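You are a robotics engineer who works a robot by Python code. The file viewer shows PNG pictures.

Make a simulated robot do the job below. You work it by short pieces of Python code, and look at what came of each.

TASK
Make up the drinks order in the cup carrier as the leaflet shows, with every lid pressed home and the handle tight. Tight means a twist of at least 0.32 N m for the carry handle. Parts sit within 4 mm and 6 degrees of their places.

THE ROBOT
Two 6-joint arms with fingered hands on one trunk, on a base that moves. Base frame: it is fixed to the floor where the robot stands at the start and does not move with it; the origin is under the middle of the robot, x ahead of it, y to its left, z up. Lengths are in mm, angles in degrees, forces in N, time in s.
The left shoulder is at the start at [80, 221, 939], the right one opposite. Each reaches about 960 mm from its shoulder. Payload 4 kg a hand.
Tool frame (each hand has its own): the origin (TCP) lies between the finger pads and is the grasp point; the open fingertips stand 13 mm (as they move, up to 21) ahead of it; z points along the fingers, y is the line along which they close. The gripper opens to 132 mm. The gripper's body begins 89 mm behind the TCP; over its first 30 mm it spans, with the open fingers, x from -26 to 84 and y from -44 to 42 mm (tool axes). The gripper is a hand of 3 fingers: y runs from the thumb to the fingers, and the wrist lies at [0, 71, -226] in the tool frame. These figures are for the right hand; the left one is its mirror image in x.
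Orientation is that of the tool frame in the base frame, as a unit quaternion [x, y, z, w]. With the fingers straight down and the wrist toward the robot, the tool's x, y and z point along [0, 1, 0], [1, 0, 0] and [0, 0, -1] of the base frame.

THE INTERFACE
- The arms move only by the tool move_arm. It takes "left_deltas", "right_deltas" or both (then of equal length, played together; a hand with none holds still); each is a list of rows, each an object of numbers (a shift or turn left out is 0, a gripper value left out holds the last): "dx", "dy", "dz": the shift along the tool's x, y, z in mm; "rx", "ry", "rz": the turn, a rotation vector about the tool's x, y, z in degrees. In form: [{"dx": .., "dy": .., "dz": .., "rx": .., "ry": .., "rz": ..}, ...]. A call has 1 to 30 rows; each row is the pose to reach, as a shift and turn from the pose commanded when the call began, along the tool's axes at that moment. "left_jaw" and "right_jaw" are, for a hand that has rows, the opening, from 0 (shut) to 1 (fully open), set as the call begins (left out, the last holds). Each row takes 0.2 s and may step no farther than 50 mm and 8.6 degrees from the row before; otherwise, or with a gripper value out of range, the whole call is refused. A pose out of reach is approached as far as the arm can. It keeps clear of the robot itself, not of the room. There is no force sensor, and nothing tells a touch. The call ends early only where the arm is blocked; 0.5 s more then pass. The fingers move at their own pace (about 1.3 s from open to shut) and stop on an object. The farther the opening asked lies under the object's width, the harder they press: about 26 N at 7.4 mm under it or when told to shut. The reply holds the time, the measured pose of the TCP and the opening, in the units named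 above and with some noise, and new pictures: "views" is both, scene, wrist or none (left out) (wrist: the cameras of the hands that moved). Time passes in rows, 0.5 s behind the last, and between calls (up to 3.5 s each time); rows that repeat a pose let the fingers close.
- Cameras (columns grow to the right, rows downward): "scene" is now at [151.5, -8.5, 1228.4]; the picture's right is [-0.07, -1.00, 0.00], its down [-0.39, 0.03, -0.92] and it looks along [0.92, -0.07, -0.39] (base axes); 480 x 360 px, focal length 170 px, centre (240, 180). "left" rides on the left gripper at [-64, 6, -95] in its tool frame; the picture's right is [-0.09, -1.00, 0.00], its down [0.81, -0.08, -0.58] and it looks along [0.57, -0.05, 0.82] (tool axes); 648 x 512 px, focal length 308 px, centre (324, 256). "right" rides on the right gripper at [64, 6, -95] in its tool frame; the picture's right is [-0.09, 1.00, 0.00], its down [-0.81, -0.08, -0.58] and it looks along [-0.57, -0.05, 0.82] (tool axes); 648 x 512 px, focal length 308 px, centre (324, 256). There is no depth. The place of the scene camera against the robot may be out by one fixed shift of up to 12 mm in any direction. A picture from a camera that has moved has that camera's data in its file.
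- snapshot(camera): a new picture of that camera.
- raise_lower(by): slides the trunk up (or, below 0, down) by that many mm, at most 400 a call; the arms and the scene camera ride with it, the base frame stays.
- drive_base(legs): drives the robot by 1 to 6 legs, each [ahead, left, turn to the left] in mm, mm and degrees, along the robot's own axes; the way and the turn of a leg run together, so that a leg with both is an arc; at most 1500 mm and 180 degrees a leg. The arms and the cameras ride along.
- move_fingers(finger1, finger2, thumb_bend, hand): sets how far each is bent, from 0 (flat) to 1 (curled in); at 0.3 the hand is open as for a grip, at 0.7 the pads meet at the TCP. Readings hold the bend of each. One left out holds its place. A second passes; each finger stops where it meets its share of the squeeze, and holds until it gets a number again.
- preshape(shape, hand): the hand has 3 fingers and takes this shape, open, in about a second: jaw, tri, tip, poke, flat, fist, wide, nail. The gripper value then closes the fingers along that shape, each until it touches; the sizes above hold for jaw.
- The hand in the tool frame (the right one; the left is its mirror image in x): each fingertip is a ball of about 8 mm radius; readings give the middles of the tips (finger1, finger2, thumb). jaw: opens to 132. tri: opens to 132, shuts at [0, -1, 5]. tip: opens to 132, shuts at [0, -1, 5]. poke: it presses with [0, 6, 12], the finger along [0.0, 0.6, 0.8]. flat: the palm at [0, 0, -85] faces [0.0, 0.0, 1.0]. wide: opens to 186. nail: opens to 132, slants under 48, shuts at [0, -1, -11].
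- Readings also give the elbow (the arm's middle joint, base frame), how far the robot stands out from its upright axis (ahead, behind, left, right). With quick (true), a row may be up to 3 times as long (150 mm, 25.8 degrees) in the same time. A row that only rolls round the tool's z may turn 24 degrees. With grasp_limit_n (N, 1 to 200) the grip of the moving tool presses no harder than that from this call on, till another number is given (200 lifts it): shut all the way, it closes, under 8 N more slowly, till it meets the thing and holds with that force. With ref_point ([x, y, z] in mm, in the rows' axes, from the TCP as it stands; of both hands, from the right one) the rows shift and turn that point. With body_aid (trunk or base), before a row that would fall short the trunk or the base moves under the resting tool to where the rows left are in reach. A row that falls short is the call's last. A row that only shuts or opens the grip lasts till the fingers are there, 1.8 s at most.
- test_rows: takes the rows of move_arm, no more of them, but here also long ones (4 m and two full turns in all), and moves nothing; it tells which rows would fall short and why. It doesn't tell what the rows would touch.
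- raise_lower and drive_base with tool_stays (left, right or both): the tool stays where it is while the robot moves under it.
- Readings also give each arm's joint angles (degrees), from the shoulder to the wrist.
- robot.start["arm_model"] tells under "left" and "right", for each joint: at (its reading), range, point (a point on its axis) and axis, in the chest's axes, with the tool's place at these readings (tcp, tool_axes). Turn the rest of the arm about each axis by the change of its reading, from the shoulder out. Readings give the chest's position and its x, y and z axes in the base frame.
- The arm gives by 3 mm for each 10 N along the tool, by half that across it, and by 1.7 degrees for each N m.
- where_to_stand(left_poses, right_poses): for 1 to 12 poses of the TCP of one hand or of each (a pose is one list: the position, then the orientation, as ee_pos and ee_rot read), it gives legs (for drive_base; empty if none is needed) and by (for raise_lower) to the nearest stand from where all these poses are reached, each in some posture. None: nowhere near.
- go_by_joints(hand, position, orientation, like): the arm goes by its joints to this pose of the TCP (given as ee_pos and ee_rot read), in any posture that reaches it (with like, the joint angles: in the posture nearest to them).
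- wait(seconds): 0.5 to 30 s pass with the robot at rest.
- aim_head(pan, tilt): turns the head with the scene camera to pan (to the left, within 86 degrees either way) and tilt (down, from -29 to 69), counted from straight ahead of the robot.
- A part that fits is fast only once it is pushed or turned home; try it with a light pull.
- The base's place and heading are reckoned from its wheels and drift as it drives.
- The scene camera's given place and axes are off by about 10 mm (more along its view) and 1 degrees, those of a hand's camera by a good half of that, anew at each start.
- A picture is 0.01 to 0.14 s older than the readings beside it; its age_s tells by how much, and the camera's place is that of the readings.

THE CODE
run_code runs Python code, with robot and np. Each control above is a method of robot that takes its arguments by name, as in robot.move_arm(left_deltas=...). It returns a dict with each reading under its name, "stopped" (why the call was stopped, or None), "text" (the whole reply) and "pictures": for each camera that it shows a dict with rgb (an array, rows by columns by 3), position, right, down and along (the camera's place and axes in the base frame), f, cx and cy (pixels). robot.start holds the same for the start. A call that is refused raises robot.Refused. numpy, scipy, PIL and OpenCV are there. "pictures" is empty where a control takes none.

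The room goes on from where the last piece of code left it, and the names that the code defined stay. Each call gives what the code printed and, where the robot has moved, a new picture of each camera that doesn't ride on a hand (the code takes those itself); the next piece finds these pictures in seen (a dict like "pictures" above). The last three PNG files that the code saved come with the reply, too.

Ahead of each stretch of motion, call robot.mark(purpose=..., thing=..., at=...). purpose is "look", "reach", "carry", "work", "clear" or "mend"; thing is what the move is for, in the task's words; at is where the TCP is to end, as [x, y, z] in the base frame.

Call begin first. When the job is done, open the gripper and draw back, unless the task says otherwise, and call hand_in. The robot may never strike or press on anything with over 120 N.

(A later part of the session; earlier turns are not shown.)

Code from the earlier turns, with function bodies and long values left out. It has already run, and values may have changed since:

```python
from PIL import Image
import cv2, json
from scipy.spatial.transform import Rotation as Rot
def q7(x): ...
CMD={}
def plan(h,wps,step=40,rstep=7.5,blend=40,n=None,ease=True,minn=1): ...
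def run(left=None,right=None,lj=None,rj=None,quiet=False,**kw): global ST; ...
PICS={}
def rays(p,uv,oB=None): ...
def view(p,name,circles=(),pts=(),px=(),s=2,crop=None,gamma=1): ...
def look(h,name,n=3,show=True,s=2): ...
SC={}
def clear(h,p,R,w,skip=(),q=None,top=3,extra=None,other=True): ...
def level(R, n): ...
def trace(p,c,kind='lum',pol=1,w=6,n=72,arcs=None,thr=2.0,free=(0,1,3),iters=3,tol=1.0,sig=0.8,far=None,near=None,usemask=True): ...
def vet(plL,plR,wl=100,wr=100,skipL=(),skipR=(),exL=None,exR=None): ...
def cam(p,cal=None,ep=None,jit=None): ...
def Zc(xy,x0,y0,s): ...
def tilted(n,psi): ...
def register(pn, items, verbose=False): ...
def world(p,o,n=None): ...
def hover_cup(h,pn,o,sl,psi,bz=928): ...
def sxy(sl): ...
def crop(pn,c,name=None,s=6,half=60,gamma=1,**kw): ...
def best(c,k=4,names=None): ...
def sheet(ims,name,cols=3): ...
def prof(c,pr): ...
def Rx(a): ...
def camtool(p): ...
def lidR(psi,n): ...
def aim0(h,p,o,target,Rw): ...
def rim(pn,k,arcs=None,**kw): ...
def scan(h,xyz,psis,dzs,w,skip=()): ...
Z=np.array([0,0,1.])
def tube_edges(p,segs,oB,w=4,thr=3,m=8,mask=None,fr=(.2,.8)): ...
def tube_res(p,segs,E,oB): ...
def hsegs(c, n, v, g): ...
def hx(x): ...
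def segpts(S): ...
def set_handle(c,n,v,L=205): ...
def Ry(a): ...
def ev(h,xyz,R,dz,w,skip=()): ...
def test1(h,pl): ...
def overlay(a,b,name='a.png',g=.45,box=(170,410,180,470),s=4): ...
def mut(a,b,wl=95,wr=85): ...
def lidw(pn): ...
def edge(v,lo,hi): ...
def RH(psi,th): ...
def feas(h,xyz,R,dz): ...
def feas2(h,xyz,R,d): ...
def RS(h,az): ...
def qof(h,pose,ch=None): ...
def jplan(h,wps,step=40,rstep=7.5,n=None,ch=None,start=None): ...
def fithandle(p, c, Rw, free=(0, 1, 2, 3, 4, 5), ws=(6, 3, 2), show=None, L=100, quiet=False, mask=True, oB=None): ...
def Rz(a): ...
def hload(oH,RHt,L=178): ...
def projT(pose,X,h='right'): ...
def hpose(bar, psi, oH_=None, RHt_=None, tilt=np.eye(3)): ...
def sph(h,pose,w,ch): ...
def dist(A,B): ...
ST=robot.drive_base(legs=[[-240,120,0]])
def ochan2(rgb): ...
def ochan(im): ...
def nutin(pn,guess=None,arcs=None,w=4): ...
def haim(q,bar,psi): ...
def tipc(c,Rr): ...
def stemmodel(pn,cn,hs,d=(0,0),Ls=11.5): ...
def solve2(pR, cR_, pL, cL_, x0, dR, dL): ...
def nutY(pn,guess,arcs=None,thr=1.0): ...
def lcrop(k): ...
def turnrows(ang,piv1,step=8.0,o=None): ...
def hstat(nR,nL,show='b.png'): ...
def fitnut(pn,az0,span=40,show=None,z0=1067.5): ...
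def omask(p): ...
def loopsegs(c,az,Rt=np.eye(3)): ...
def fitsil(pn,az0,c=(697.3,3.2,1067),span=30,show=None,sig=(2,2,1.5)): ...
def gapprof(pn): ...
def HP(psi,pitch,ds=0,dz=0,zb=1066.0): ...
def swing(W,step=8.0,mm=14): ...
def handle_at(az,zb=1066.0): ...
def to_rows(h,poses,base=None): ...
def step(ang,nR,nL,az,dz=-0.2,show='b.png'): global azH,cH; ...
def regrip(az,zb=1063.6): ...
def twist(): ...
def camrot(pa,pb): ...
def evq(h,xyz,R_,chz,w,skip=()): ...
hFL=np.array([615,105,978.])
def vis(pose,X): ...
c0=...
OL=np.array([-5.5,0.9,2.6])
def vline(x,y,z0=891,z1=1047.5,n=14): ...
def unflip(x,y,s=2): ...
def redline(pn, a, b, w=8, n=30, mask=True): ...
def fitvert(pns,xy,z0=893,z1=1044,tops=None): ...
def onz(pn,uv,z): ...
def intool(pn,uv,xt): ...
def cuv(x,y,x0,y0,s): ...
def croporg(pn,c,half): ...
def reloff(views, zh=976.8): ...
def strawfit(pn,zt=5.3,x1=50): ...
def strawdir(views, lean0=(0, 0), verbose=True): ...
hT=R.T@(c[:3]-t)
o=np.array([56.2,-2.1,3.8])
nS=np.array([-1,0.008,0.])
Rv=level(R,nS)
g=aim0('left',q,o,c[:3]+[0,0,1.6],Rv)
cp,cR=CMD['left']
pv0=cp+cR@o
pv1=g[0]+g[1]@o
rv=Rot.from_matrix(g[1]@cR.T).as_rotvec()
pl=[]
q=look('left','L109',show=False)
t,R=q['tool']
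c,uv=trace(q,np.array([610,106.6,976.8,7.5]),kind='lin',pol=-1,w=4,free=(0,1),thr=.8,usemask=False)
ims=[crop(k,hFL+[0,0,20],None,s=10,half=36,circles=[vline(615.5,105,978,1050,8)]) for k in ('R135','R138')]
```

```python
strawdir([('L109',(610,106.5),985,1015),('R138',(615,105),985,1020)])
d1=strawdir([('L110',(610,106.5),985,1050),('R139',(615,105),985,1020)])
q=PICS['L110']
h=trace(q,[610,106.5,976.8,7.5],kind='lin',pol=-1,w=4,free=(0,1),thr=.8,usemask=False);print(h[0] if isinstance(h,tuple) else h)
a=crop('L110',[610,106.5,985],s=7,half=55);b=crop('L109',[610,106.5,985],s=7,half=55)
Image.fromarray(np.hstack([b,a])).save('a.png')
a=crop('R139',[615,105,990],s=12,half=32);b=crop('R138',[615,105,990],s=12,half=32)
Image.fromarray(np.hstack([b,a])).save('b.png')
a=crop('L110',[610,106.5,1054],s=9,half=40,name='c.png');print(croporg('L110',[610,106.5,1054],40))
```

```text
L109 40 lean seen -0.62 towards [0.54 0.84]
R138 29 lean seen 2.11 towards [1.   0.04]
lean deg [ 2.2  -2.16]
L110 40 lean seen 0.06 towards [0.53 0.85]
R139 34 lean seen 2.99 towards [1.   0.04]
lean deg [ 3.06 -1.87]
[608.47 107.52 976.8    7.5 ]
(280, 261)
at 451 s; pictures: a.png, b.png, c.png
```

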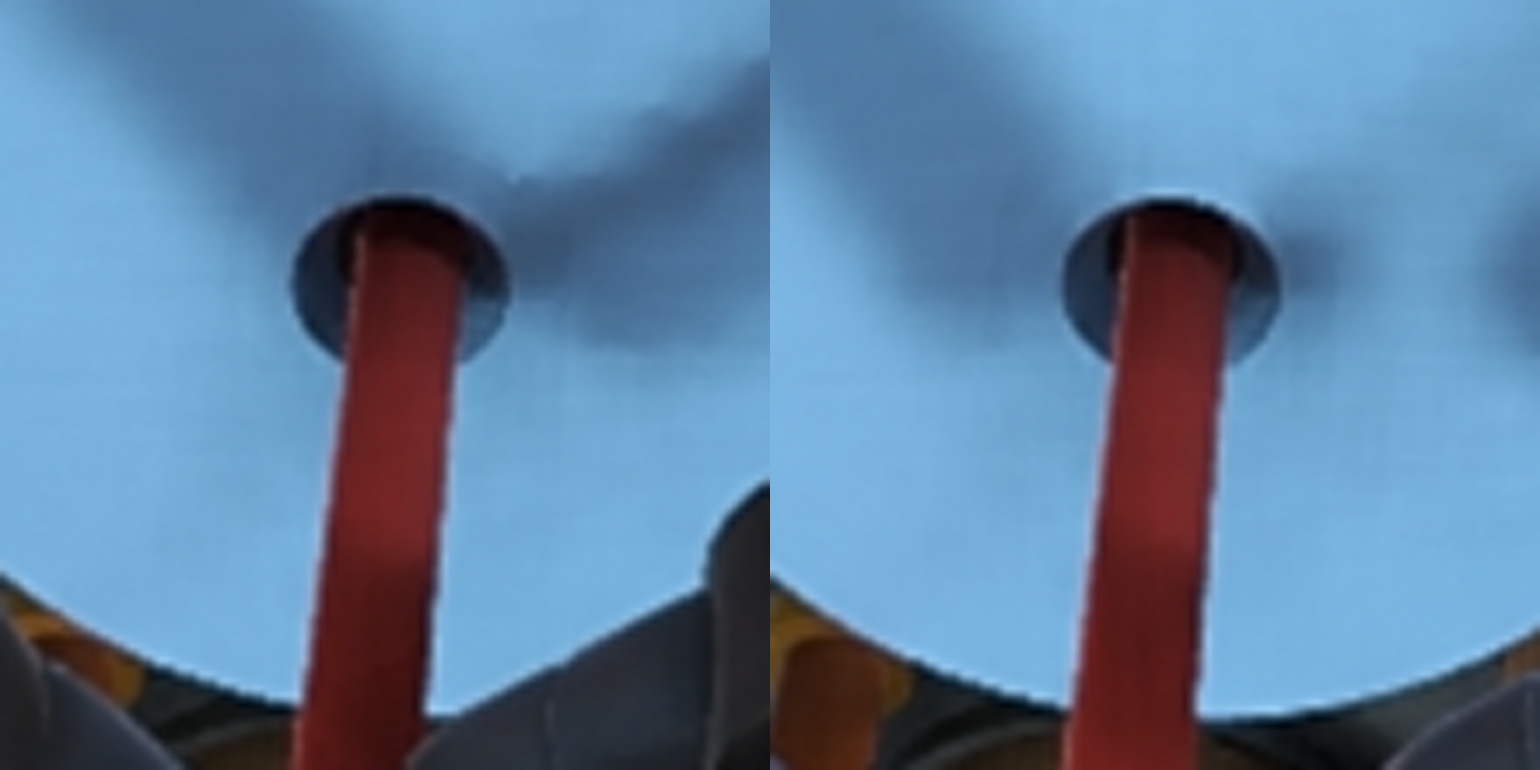

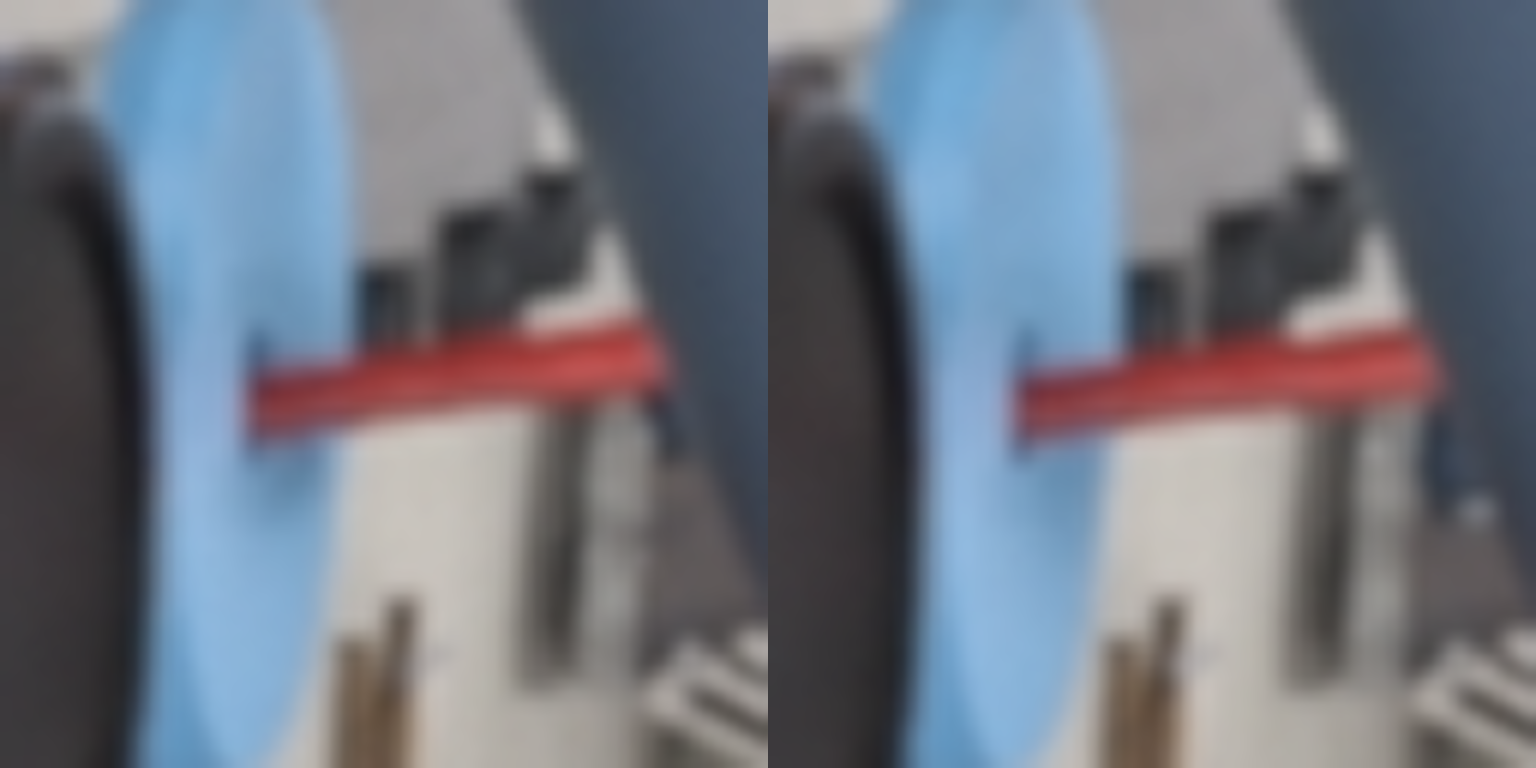

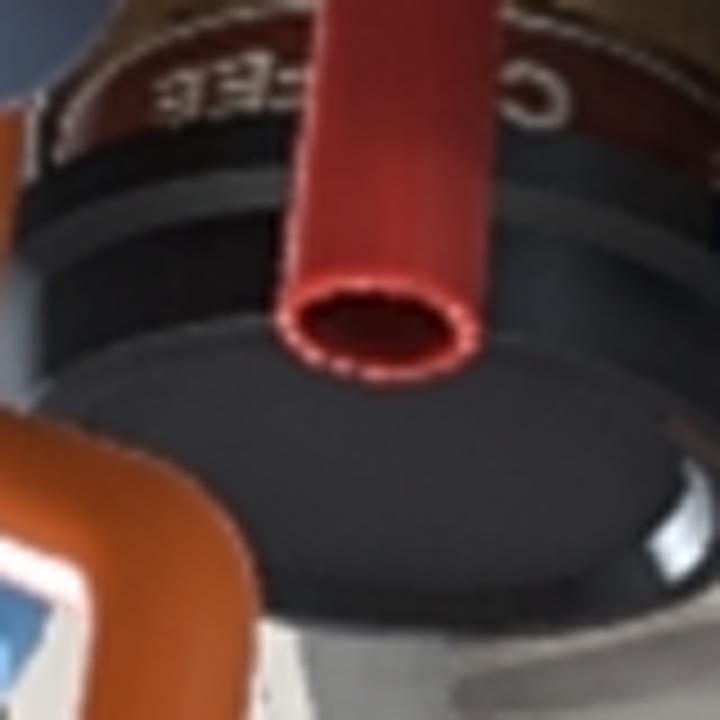

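```python
for nm in ['R140','R141']:
    look('right',nm,n=8,show=False)
look('left','L111',n=6,show=False)
for nm in ['R139','R140','R141']:
    strawdir([(nm,(896,220.9),905,1030)])
    strawdir([(nm,(615,105),982,1022)])
strawdir([('L111',(896,220.9),900,1040)])
strawdir([('L111',(609,107),985,1048)])
p=PICS['R140'];print(cam(p)[0],p['tool'][0]);print(cam(PICS['L111'])[0])
top=cuv(378,328,280,261,9);print(top)
for z in (1051,1052,1053,1054,1055,1056):
    X=onz('L110',top,z);t,R=PICS['L110']['tool'];c,Rc=cam(PICS['L110'])[:2];print(z,X,R.T@(X-t),'depth',(X-c)@Rc[:,2])
view(p,'a.png',s=3,crop=(324,0,648,300))
```

```text
R139 6 lean seen -0.17 towards [ 0.93 -0.37]
R139 37 lean seen 1.47 towards [1.   0.04]
R140 7 lean seen 0.22 towards [-0.93  0.37]
R140 37 lean seen 1.47 towards [1.   0.04]
R141 7 lean seen 0.20 towards [-0.93  0.37]
R141 37 lean seen 1.48 towards [1.   0.04]
L111 33 lean seen -0.08 towards [ 0.17 -0.99]
L111 37 lean seen 0.04 towards [0.53 0.85]
[ 640.49 -431.79 1103.13] [ 695.1  -343.71 1043.87]
[ 528.57  158.43 1102.8 ]
[325.94 214.5 ]
1051 [ 612.24  105.39 1051.  ] [-16.96  -1.74   6.25] depth 110.78548579522825
1052 [ 610.62  106.41 1052.  ] [-17.96  -1.6    4.34] depth 108.64662206778516
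1053 [ 609.01  107.43 1053.  ] [-18.96  -1.46   2.43] depth 106.50775834034214
1054 [ 607.39  108.46 1054.  ] [-19.96  -1.31   0.53] depth 104.36889461289913
1055 [ 605.78  109.48 1055.  ] [-20.96  -1.17  -1.38] depth 102.23003088545603
1056 [ 604.16  110.51 1056.  ] [-21.95  -1.03  -3.29] depth 100.09116715801301
at 451 s; pictures: a.png
```

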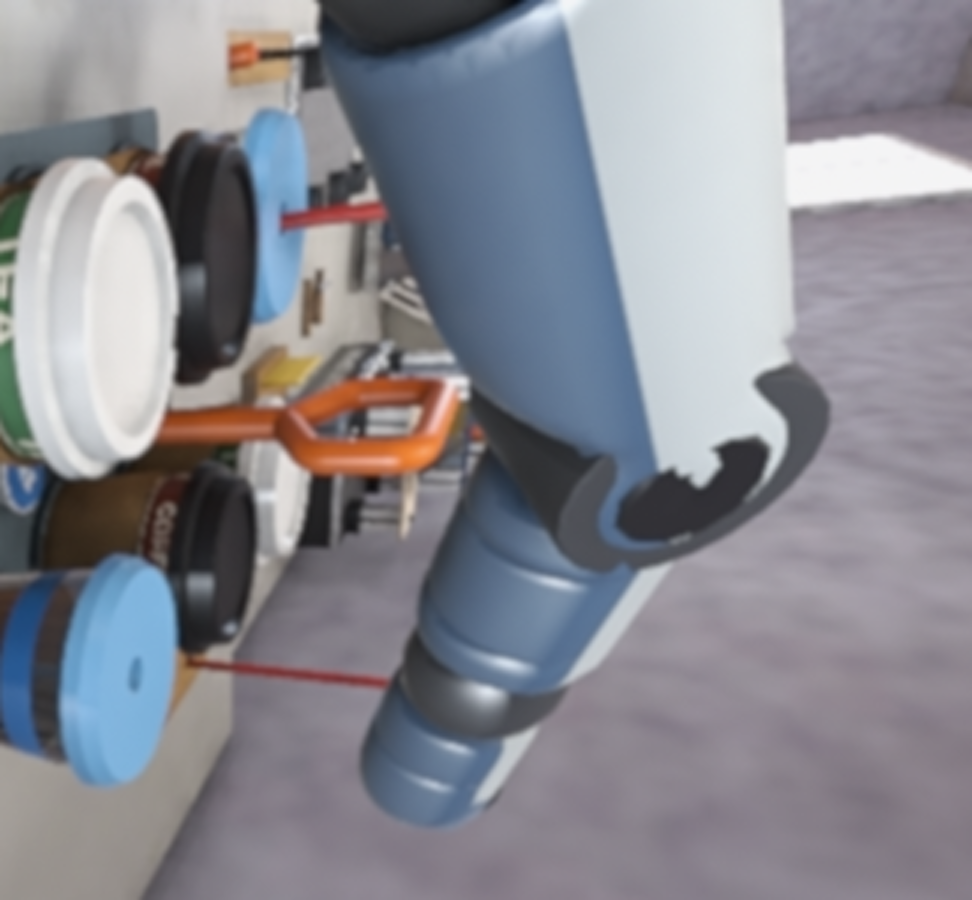

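```python
def sideoff(pn,xy,z0,z1,n=40):
    uv=redline(pn,np.r_[xy,z0],np.r_[xy,z1],w=6,n=n);o,D=rays(PICS[pn],uv,cam(PICS[pn]))
    a=np.r_[xy,0]-o;a[2]=0;dist=np.linalg.norm(a);a/=dist;s=np.cross(a,Z);X=o+D*(dist/(D@a))[:,None];return X[:,2],(X-np.r_[xy,0])@s,s
for nm in ['R138','R139','R140','R141']:
    z,e,s=sideoff(nm,(615,105),980,1035,23);print(nm,s,np.round(z).astype(int),np.round(e,1),'slope',np.degrees(np.polyfit(z,e,1)[0]))
SC['st1']=('cap',np.array([612,106,977.]),np.array([613,105.5,1052.]),4.5)
for az in (-15,-10,-5,0,5,10):
    R_=RS('left',az);print(az,evq('left',np.array([896,220.9,1028.5])-R_[:,2]*3.5,R_,c0[2],17,('st2',)),evq('left',np.array([896,220.9,1028.5])-R_[:,2]*45,R_,c0[2],17,('st2',)),evq('left',np.array([896,220.9,1110])-R_[:,2]*3.5,R_,c0[2],17,('st2',)))
for az in (20,26,32,38,44):
    R_=RS('left',az);print(az,[evq('left',np.array([779.8,-100.5,z])-R_[:,2]*3.5,R_,c0[2],6,()) for z in (1034,1170)])
```

```text
R138 [ 1.    0.05 -0.  ] [ 980  982  985  987  990  992  995  997 1000 1002 1005 1007 1010 1012 1015 1017] [-0.2 -0.4 -0.4 -0.8 -1.2 -1.3 -1.1 -1.6 -1.8 -1.6 -1.3 -0.5 -0.1 -0.3 -0.4 -0.6] slope 0.20698799666804968
R139 [ 1.    0.05 -0.  ] [ 980  982  985  987  990  992  995  997 1000 1002 1005 1008 1010 1013 1015 1018] [ 0.1 -0.1 -0.2 -0.7 -1.  -1.  -1.  -1.1 -1.3 -1.1 -0.6  0.2  0.3  0.2  0.   0.2] slope 0.9045381787825276
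R140 [ 1.    0.05 -0.  ] [ 980  982  985  987  990  992  995  997 1000 1002 1005 1008 1010 1013 1015 1018] [ 0.1 -0.1 -0.2 -0.5 -1.  -1.  -1.  -1.3 -1.3 -1.1 -0.5  0.2  0.3  0.2  0.   0.2] slope 0.888733164698228
R141 [ 1.    0.05 -0.  ] [ 980  982  985  987  990  992  995  997 1000 1002 1005 1008 1010 1013 1015 1018] [ 0.1 -0.1 -0.2 -0.5 -1.  -1.  -1.  -1.1 -1.3 -1.1 -0.6  0.2  0.3  0.2  0.   0.2] slope 0.855998645268645
-15 ([13, 34, 66, 88, -77, 11], 38, 313, 55, 'lBL', 'palm') ([16, 28, 76, 87, -80, 14], 35, 282, 47, 'lBL', 'thumbP') ([13, 37, 76, 85, -78, 23], 37, 326, 105, 'table', 'arm')
-10 ([12, 31, 71, 86, -71, 13], 44, 300, 45, 'lBL', 'palm') ([14, 25, 81, 85, -73, 17], 42, 267, 43, 'lBL', 'thumbP') ([12, 34, 80, 82, -72, 26], 43, 315, 96, 'table', 'arm')
-5 ([10, 29, 75, 83, -65, 16], 50, 288, 35, 'lBL', 'palm') ([12, 23, 85, 82, -67, 19], 48, 253, 39, 'lBL', 'palm') ([10, 32, 84, 78, -67, 28], 48, 304, 90, 'table', 'arm')
0 ([9, 27, 79, 80, -59, 18], 56, 277, 26, 'lBL', 'palm') ([10, 20, 88, 79, -60, 22], 55, 241, 27, 'lBL', 'palm') ([9, 30, 87, 74, -61, 32], 54, 296, 85, 'table', 'arm')
5 ([7, 25, 81, 77, -52, 21], 63, 269, 18, 'lBL', 'palm') ([8, 19, 91, 75, -54, 25], 56, 232, 16, 'lBL', 'palm') ([7, 28, 90, 69, -56, 35], 57, 288, 82, 'table', 'arm')
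10 ([5, 23, 84, 73, -46, 24], 63, 262, 11, 'lBL', 'palm') ([5, 17, 93, 70, -47, 28], 54, 224, 8, 'lBL', 'palm') ([5, 27, 92, 63, -51, 39], 55, 282, 73, 'lFL', 'arm')
20 [([-41, 14, 98, -29, -25, 117], 49, 177, 6, 'lFR', 'palm'), ([-41, 24, 109, -17, -44, 102], 38, 219, 82, 'hl0', 'fingerP')]
26 [([-43, 17, 95, -45, -29, 131], 41, 184, 6, 'lFR', 'palm'), ([-43, 26, 106, -29, -46, 111], 41, 222, 85, 'hl0', 'fingerP')]
32 [([-45, 19, 91, -57, -34, 142], 30, 192, 7, 'lFR', 'palm'), ([-45, 28, 102, -40, -48, 119], 45, 226, 88, 'hl0', 'fingerP')]
38 [([-47, 23, 86, -66, -40, 150], 22, 201, 12, 'lFR', 'palm'), ([-47, 31, 97, -50, -50, 127], 45, 231, 92, 'hl0', 'fingerP')]
44 [([-48, 26, 80, -73, -46, 157], 15, 212, 18, 'lFR', 'palm'), ([-48, 33, 92, -58, -54, 134], 38, 238, 97, 'hl0', 'fingerM')]
at 451 s; pictures: none, as the robot has not moved
```

```python
p0,R0=CMD['left'];Rg2=RS('left',-8);pre2=np.array([896,220.9,1028.5])-Rg2[:,2]*45
W=[(p0-R0[:,2]*30,R0),(np.array([590,195,1040.]),RS('left',-24)),(np.array([730,238,1036.]),RS('left',-14)),(pre2,Rg2)]
plL=plan('left',W,step=40,blend=18)
for p,R in plL: print(p,clear('left',p+OL,R,25,('table',),top=2))
print(vet(plL,None,25,113))
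```

```text
[ 598.03  118.17 1032.58] [(14.6, 'st1', 'thumbT'), (37.2, 'lFL', 'fingerT')]
[ 587.54  146.65 1034.95] [(29.3, 'st1', 'thumbT'), (43.3, 'lFL', 'fingerT')]
[ 590.22  183.96 1038.8 ] [(54.2, 'st1', 'thumbT'), (60.4, 'lFL', 'thumbT')]
[ 619.62  204.1  1039.15] [(63.2, 'st1', 'thumbT'), (63.3, 'lFL', 'thumbT')]
[ 655.6   215.15 1038.13] [(60.7, 'lFL', 'thumbM'), (62.9, 'st1', 'thumbM')]
[ 691.58  226.2  1037.1 ] [(60.9, 'lFL', 'thumbP'), (66.1, 'st1', 'thumbP')]
[ 727.87  235.97 1035.95] [(67.0, 'lBL', 'thumbT'), (70.0, 'lFL', 'thumbP')]
[ 765.35  234.85 1033.82] [(54.2, 'lBL', 'thumbM'), (62.3, 'cBL', 'thumbM')]
[ 802.78  231.51 1031.51] [(43.2, 'lBL', 'thumbP'), (53.1, 'cBL', 'thumbP')]
[ 834.59  228.67 1029.54] [(41.2, 'lBL', 'thumbP'), (51.2, 'cBL', 'thumbP')]
[ 851.44  227.16 1028.5 ] [(38.6, 'st2', 'fingerT'), (43.1, 'lBL', 'thumbP')]
left rows 11 worst err 0.0 min margin 13.4
left clearance [(9.6, 'st1', 'thumbT', 0), (33.5, 'st2', 'fingerT', 10), (34.5, 'lFL', 'fingerT', 0), (39.4, 'lBL', 'thumbP', 9)]
between arms (np.float64(325.2), 0)
True
at 451 s; pictures: scene
```

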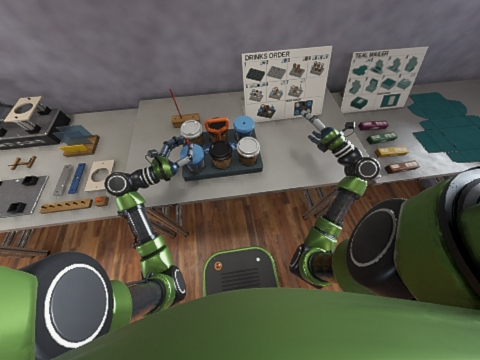

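```python
W=[(p0-R0[:,2]*38,R0),(np.array([588,195,1040.]),RS('left',-24)),(np.array([730,238,1036.]),RS('left',-14)),(pre2,Rg2)]
plL=plan('left',W,step=38,blend=14)
print([np.round(p) for p,R in plL[:4]])
if vet(plL,None,25,113):
    robot.mark(purpose='reach',thing='straw',at=[float(v) for v in pre2])
    run(left=plL)
    look('left','L112',n=4);look('right','R142',n=4)
    print(fitvert(['L112','L111','L110'],(896,220.9)))
    z,e,s=sideoff('R142',(615,105),980,1035,23);print(np.round(e,1),'slope',np.degrees(np.polyfit(z,e,1)[0]))
    crop('L112',[896,220.9,1047],s=9,half=40,name='c.png');print(croporg('L112',[896,220.9,1047],40))
```

```text
[array([ 599.,  117., 1033.]), array([ 581.,  138., 1034.]), array([ 585.,  173., 1038.]), array([ 603.,  199., 1040.])]
left rows 12 worst err 0.0 min margin 13.4
left clearance [(9.1, 'st1', 'thumbT', 0), (33.5, 'st2', 'fingerT', 11), (34.4, 'lFL', 'fingerT', 0), (39.5, 'lBL', 'thumbP', 10)]
between arms (np.float64(322.7), 1)
left cmd [ 851.44  227.16 1028.5 ] d cam [-6.31 -0.18  2.72] d rd [-5.14  0.84  5.8 ] rot d [-0.13 -0.3   0.17] [-0.1  -0.24  0.13] w 26.1 q [ 13.5  23.3  85.2  83.8 -71.   19.2]
{'L112': 30, 'L111': 26, 'L110': 26}
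(array([ 892.5 ,  220.69, 1047.  ]), np.float64(0.03220812341499453))
[ 1.2  1.1  1.1  0.6  0.3  0.3  0.3 -0.   0.   0.   0.6  1.4] slope -1.013445130857235
(290, 299)
at 454 s; pictures: scene, l.png, r.png, c.png
```

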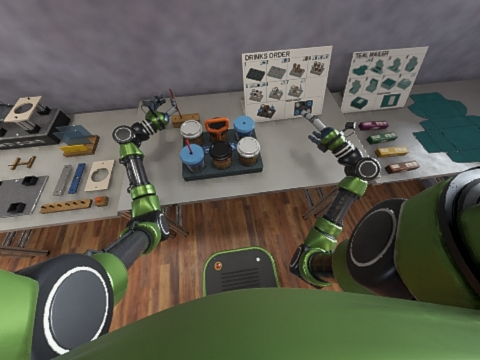

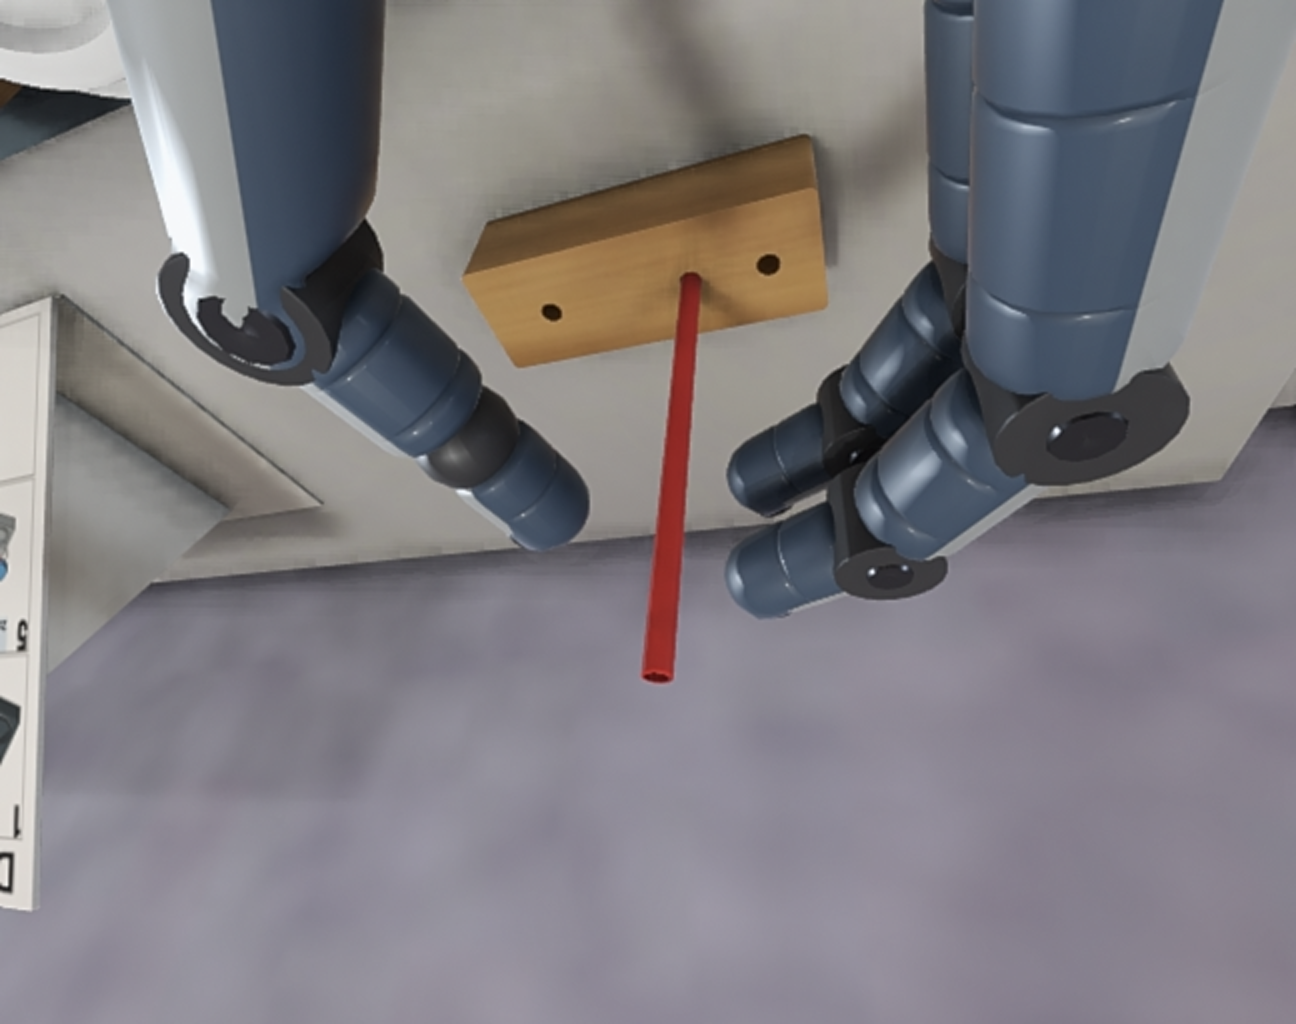

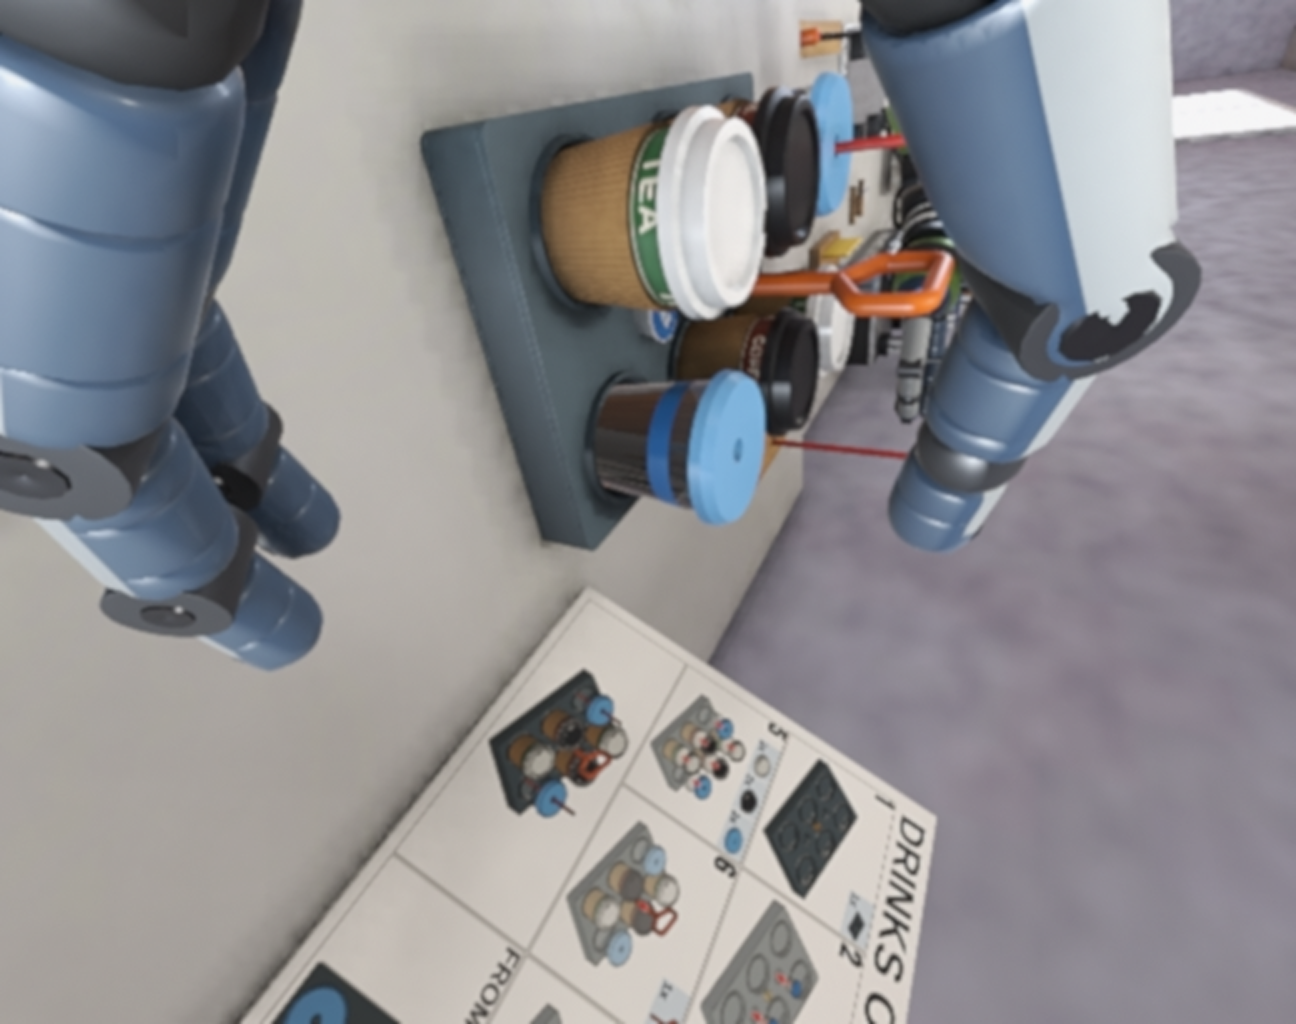

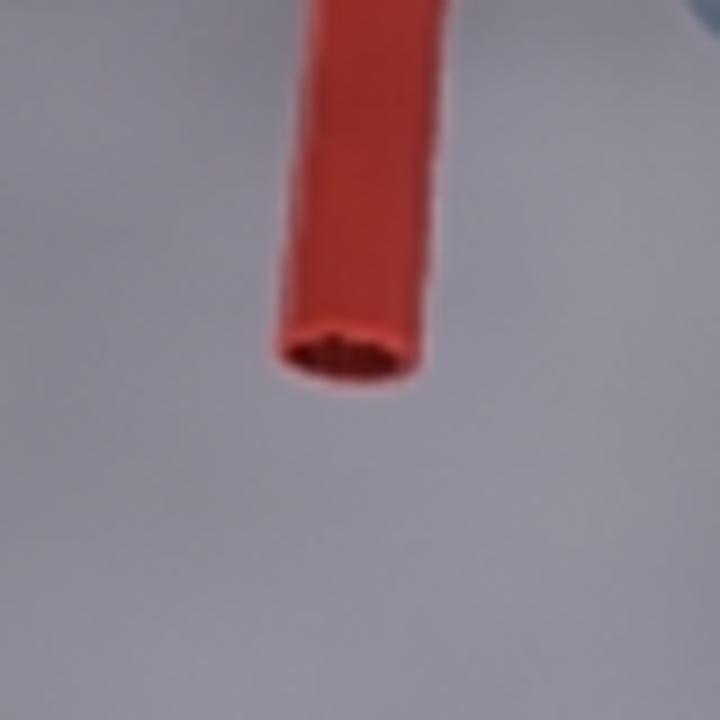

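```python
top=cuv(350,352,290,299,9);p=PICS['L112'];t,R=p['tool']
print(fitvert(['L112','L111'],(893,220.7),tops={'L112':top}))
for z in (1046,1047.3,1048.5): X=onz('L112',top,z);print(z,X,R.T@(X-t))
crop('L112',[893,220.7,893],s=9,half=40,name='c.png');print(croporg('L112',[893,220.7,893],40))
crop('L111',[893,220.7,1047],s=12,half=25,name='a.png');print(croporg('L111',[893,220.7,1047],25))
crop('L111',[893,220.7,893],s=12,half=25,name='b.png');print(croporg('L111',[893,220.7,893],25))
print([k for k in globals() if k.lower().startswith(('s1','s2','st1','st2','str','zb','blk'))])
```

```text
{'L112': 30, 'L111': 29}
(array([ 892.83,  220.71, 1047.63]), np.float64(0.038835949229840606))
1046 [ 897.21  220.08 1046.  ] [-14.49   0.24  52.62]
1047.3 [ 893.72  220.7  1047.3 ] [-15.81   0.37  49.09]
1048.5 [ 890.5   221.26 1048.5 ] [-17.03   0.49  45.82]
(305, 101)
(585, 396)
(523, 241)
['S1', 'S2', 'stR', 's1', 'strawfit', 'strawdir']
at 454 s; pictures: c.png, a.png, b.png
```

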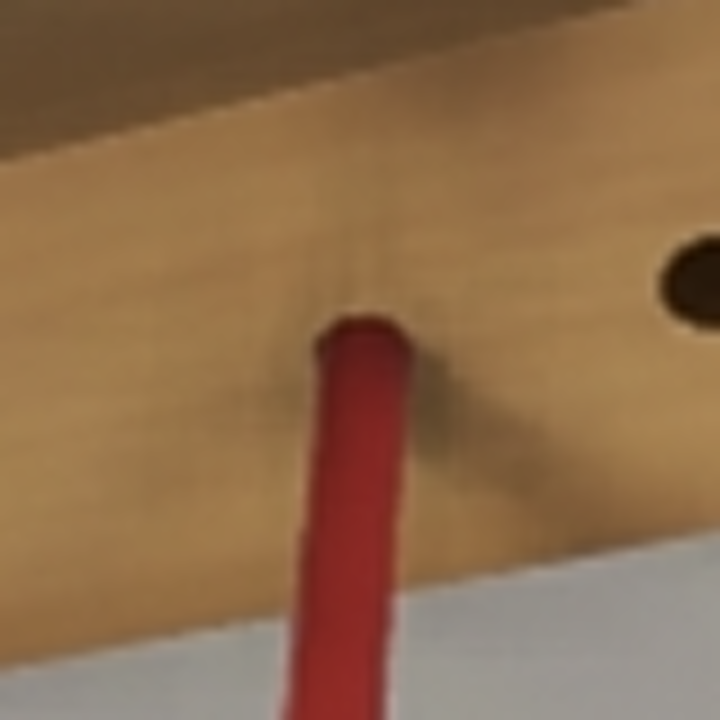

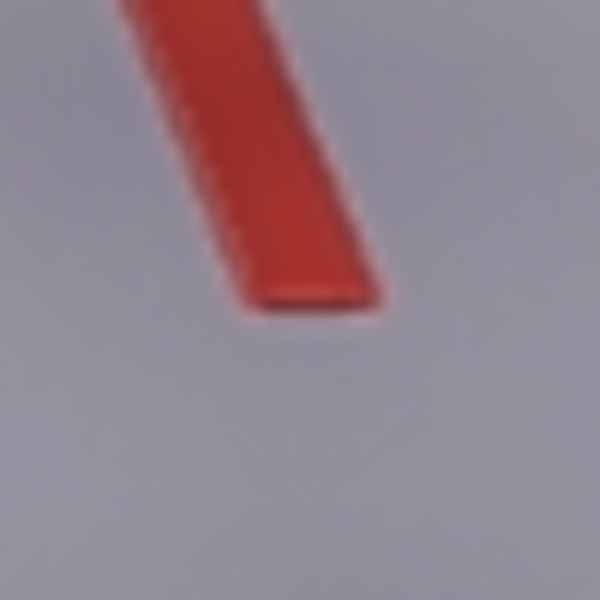

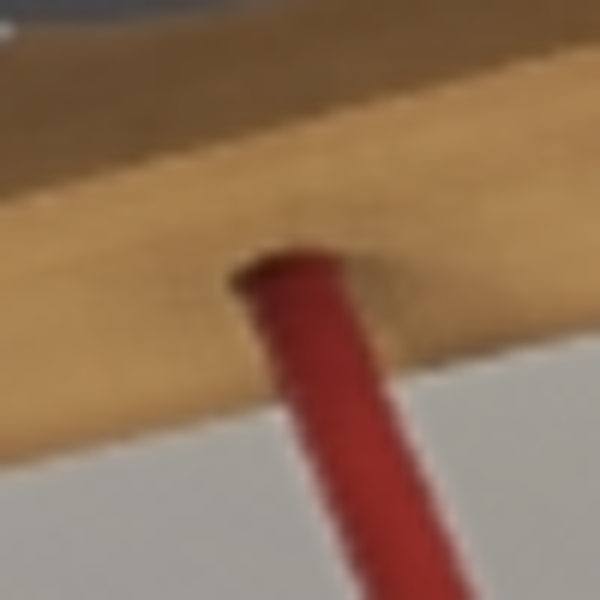

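```python
foot112=cuv(365,358,305,101,9);foot111=cuv(292,277,523,241,12)
def tri2(obs):
    A=np.zeros((3,3));b=np.zeros(3)
    for pn,uv in obs:
        o,D=rays(PICS[pn],np.array([uv]),cam(PICS[pn]));d=D[0]/np.linalg.norm(D[0]);M=np.eye(3)-np.outer(d,d);A+=M;b+=M@o
    return np.linalg.solve(A,b)
print('foot',tri2([('L112',foot112),('L111',foot111)]),'top',tri2([('L112',top),('L111',cuv(313,298,585,396,12))]))
top112=top
s2=np.array([892.8,220.7,1028.5])
g=aim0('left',PICS['L112'],np.array([0,-.7,3.6]),s2,Rg2);print(g)
plL=plan('left',[g],step=20,minn=3)
if vet(plL,None,17,113,skipL=('st2',)):
    robot.mark(purpose='reach',thing='straw',at=[float(v) for v in g[0]])
    run(left=plL,lj=.12)
    look('left','L113',n=4)
    crop('L113',[892.8,220.7,1047.5],s=9,half=40,name='c.png');print(croporg('L113',[892.8,220.7,1047.5],40))
    crop('L113',[892.8,220.7,893],s=9,half=40,name='a.png');print(croporg('L113',[892.8,220.7,893],40))
```

```text
foot [894.61 220.63 889.4 ] top [ 893.81  220.85 1046.95]
(array([ 895.64,  222.08, 1025.78]), array([[-0.01,  0.14,  0.99],
       [ 0.  ,  0.99, -0.14],
       [-1.  ,  0.  , -0.01]]))
left rows 4 worst err 0.0 min margin 44.5
left clearance [(40.9, 'lBL', 'palm', 2), (44.7, 'cBL', 'palm', 2), (63.1, 'sBL', 'palm', 2), (97.3, 'lFL', 'arm', 3)]
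between arms (np.float64(341.7), 0)
left cmd [ 895.64  222.08 1025.78] d cam [-6.64  0.34  3.82] d rd [-7.04  0.22  5.82] rot d [-0.3  -0.07  0.22] [-0.2  -0.21  0.15] w 16.7 q [ 11.3  29.6  75.   84.3 -68.8  15.7]
(283, 256)
(306, 43)
at 455 s; pictures: scene, l.png, c.png, a.png
```

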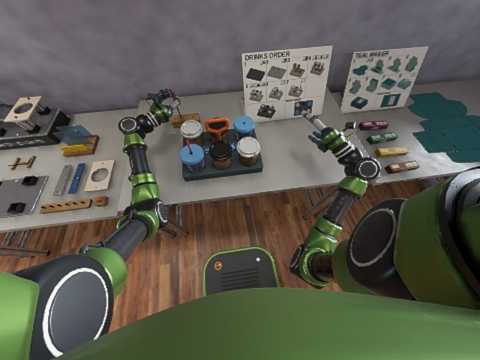

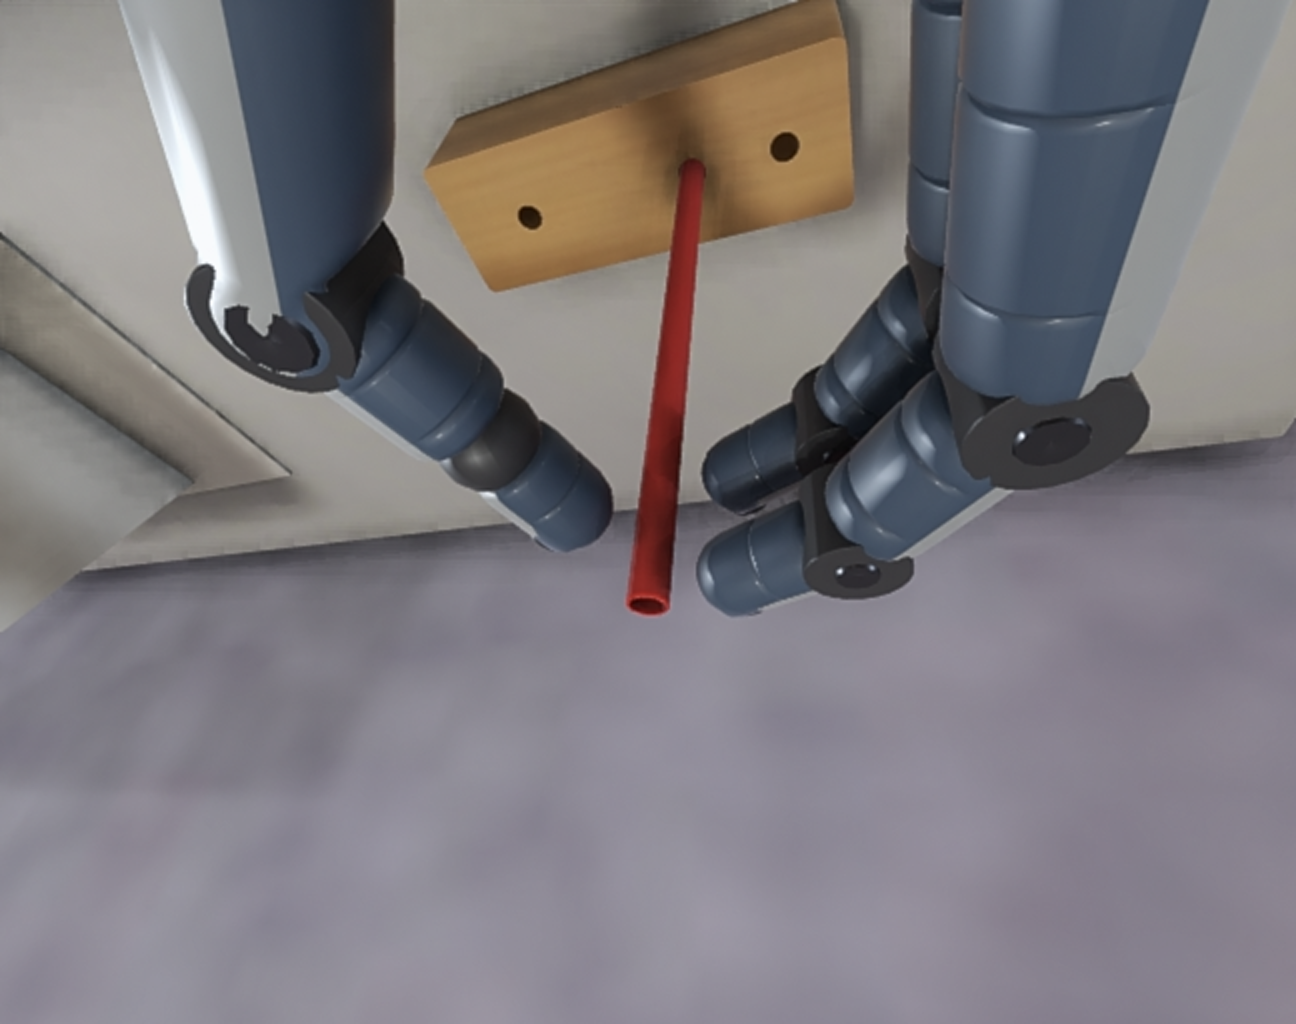

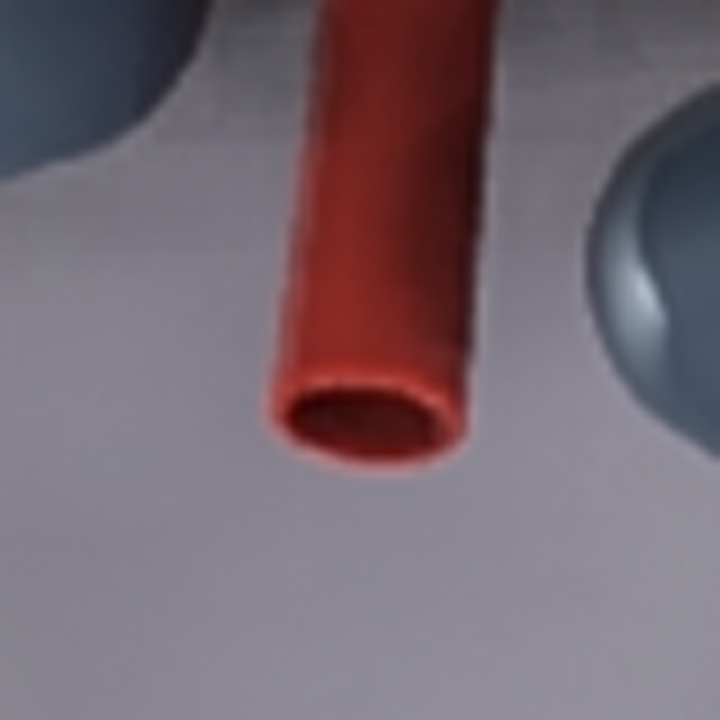

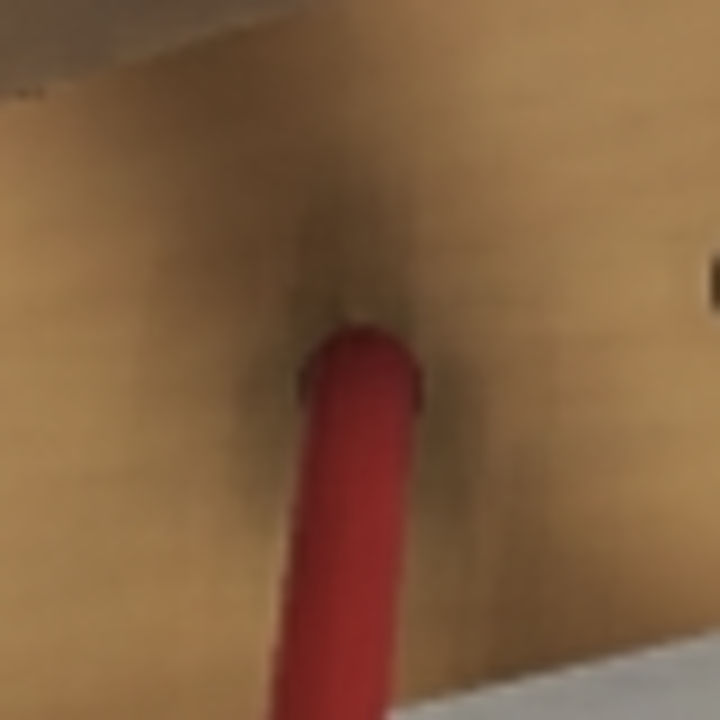

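```python
top113=cuv(370,417,283,256,9);foot113=cuv(362,388,306,43,9);p=PICS['L113'];t,R=p['tool'];print(t)
for nm,obs in [('top',[('L112',top112),('L113',top113)]),('top3',[('L112',top112),('L113',top113),('L111',cuv(313,298,585,396,12))]),('foot',[('L112',foot112),('L113',foot113)]),('foot3',[('L112',foot112),('L113',foot113),('L111',foot111)])]:
    X=tri2(obs);print(nm,X,R.T@(X-t))
# length-only solution: top and foot on one vertical, 157.5 apart
for pn,tp,ft in [('L112',top112,foot112),('L113',top113,foot113)]:
    o,D=rays(PICS[pn],np.array([tp,ft]),cam(PICS[pn]));k=D[:,2]/np.hypot(D[:,0],D[:,1]);tt,RR=PICS[pn]['tool']
    for Ln in (157,158,159):
        d=Ln/(k[0]-k[1]);X=o+D[0]*d/np.hypot(*D[0,:2]);print(pn,Ln,X,RR.T@(X-tt))
print(ST['left_fingertips'])
strawfit('L113',4.5)
print('width px top', (468-272)/9, 'L110',(484-277)/9)
print([k for k in PICS if k[0]=='L' and k[1:].isdigit() and int(k[1:])>=96])
```

```text
[ 889.01  222.42 1029.6 ]
top [ 906.48  218.44 1042.55] [-13.01  -1.56  17.81]
top3 [ 896.14  220.74 1046.84] [-17.26  -0.73   7.24]
foot [898.08 219.61 884.69] [144.87  -1.02   9.87]
foot3 [895.61 220.46 888.8 ] [140.78  -0.52   7.29]
L112 157 [ 894.59  220.54 1046.98] [-15.48   0.33  49.96]
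L112 158 [ 895.49  220.38 1046.64] [-15.14   0.3   50.87]
L112 159 [ 896.38  220.23 1046.31] [-14.8    0.27  51.78]
L113 157 [ 895.03  220.84 1048.49] [-18.91  -0.8    6.12]
L113 158 [ 895.64  220.71 1048.17] [-18.59  -0.84   6.74]
L113 159 [ 896.26  220.58 1047.85] [-18.28  -0.88   7.37]
[[-12.0, 16.0, 5.2], [12.0, 16.2, 4.8], [-0.3, -16.9, 3.8]]
L113 40 y at TCP -0.81 slope deg 0.14 rms 0.04
width px top 21.77777777777778 L110 23.0
['L96', 'L97', 'L98', 'L99', 'L100', 'L101', 'L102', 'L103', 'L104', 'L105', 'L106', 'L107', 'L108', 'L109', 'L110', 'L111', 'L112', 'L113']
at 455 s; pictures: none, as the robot has not moved
```

```python
for k in ['L97','L98','L99','L100','L101','L102','L103','L109','L110']:
    print(k,PICS[k]['tool'][0],PICS[k]['tips'].round(1).tolist())
ims=[cv2.resize(np.ascontiguousarray(PICS[k]['rgb'][::-1,::-1][30:350,240:420]),None,fx=2.2,fy=2.2,interpolation=cv2.INTER_CUBIC) for k in ['L99','L100','L101','L113']]
Image.fromarray(np.hstack(ims)).save('a.png')
```

```text
L97 [ 683.99  290.87 1092.45] [[-12.3, 25.6, 5.2], [11.7, 23.9, 6.4], [0.2, -26.3, 4.2]]
L98 [ 857.54  269.17 1029.51] [[-11.8, 15.7, 4.5], [12.3, 16.5, 4.8], [-0.3, -17.1, 3.4]]
L99 [ 888.16  253.33 1028.76] [[-11.8, 15.7, 4.5], [12.3, 16.5, 4.8], [-0.3, -17.1, 3.4]]
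L100 [ 888.14  253.45 1028.83] [[-11.6, 8.7, 4.9], [12.4, 9.0, 6.4], [-0.4, -10.4, 4.1]]
L101 [ 886.    254.09 1098.36] [[-11.6, 8.7, 4.9], [12.4, 9.0, 6.4], [-0.4, -10.4, 4.1]]
L102 [ 613.2   107.49 1164.59] [[-11.6, 8.7, 4.9], [12.4, 9.0, 6.4], [-0.4, -10.4, 4.1]]
L103 [ 607.15  109.89 1128.55] [[-11.6, 8.7, 4.9], [12.4, 9.0, 6.4], [-0.4, -10.4, 4.1]]
L109 [ 607.49  110.24 1034.41] [[-11.6, 8.7, 4.7], [11.9, 9.0, 4.7], [0.1, -11.6, 2.7]]
L110 [ 607.64  110.02 1034.06] [[-11.7, 21.0, 5.1], [12.1, 20.6, 6.1], [-0.4, -22.0, 3.8]]
at 455 s; pictures: a.png
```

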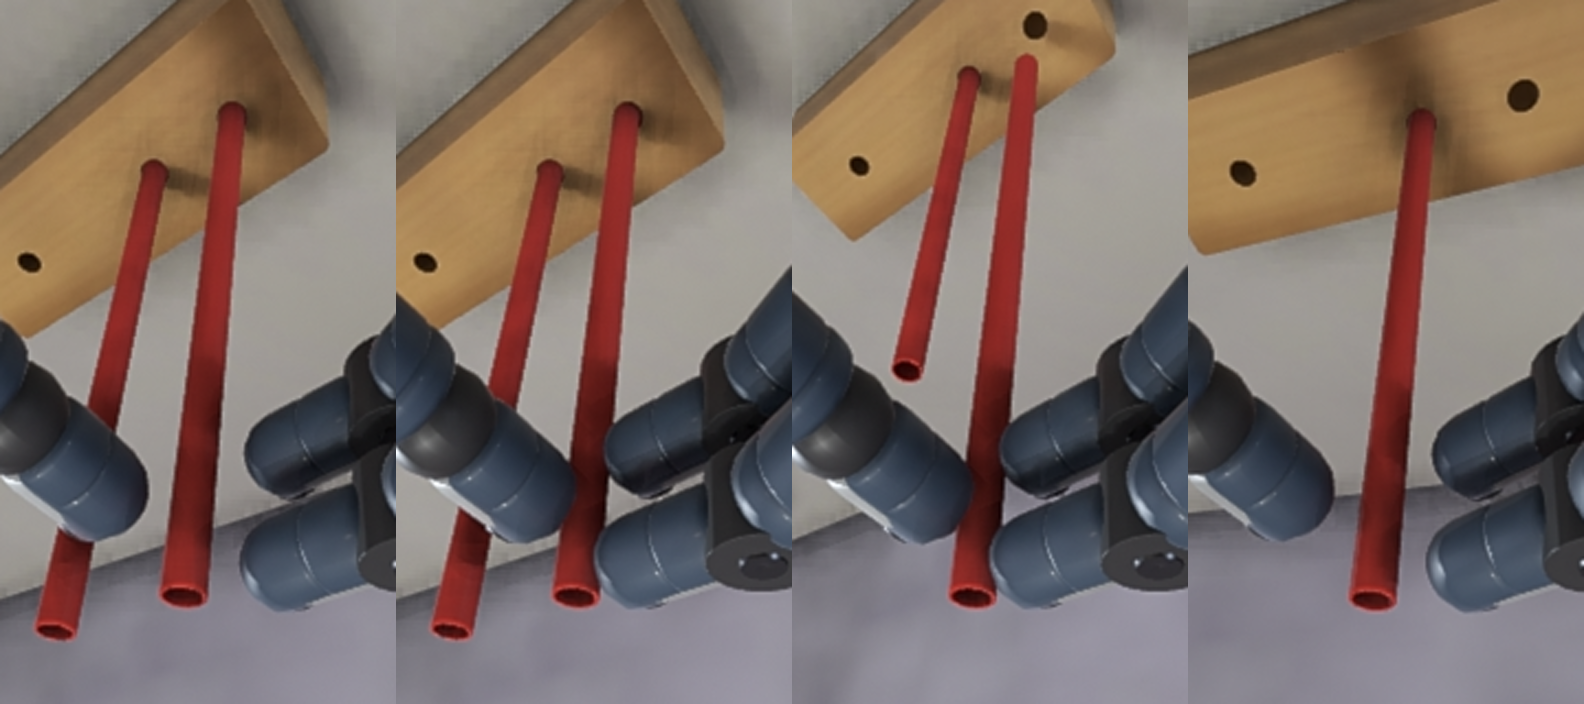

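```python
def f22(x,y,k=0): return cuv(x-396*k,y,240,30,2.2)
for pn,tp,ft in [('L99',f22(184,594),f22(231,116)),('L113',f22(1373,598,3),f22(1421,122,3)),('L113',top113,foot113)]:
    o,D=rays(PICS[pn],np.array([tp,ft]),cam(PICS[pn]));k=D[:,2]/np.hypot(D[:,0],D[:,1]);tt,RR=PICS[pn]['tool']
    d=157.5/(k[0]-k[1]);X=o+D[0]*d/np.hypot(*D[0,:2]);print(pn,X,RR.T@(X-tt),'pitch',np.degrees(np.arcsin(RR[2,2])))
```

```text
L99 [ 891.6   250.51 1047.74] [-19.    -0.86   4.3 ] pitch -0.19963538747151613
L113 [ 895.05  220.87 1048.34] [-18.76  -0.76   6.13] pitch -0.19629587633368217
L113 [ 895.33  220.77 1048.33] [-18.75  -0.82   6.43] pitch -0.19629587633368217
at 455 s; pictures: none, as the robot has not moved
```

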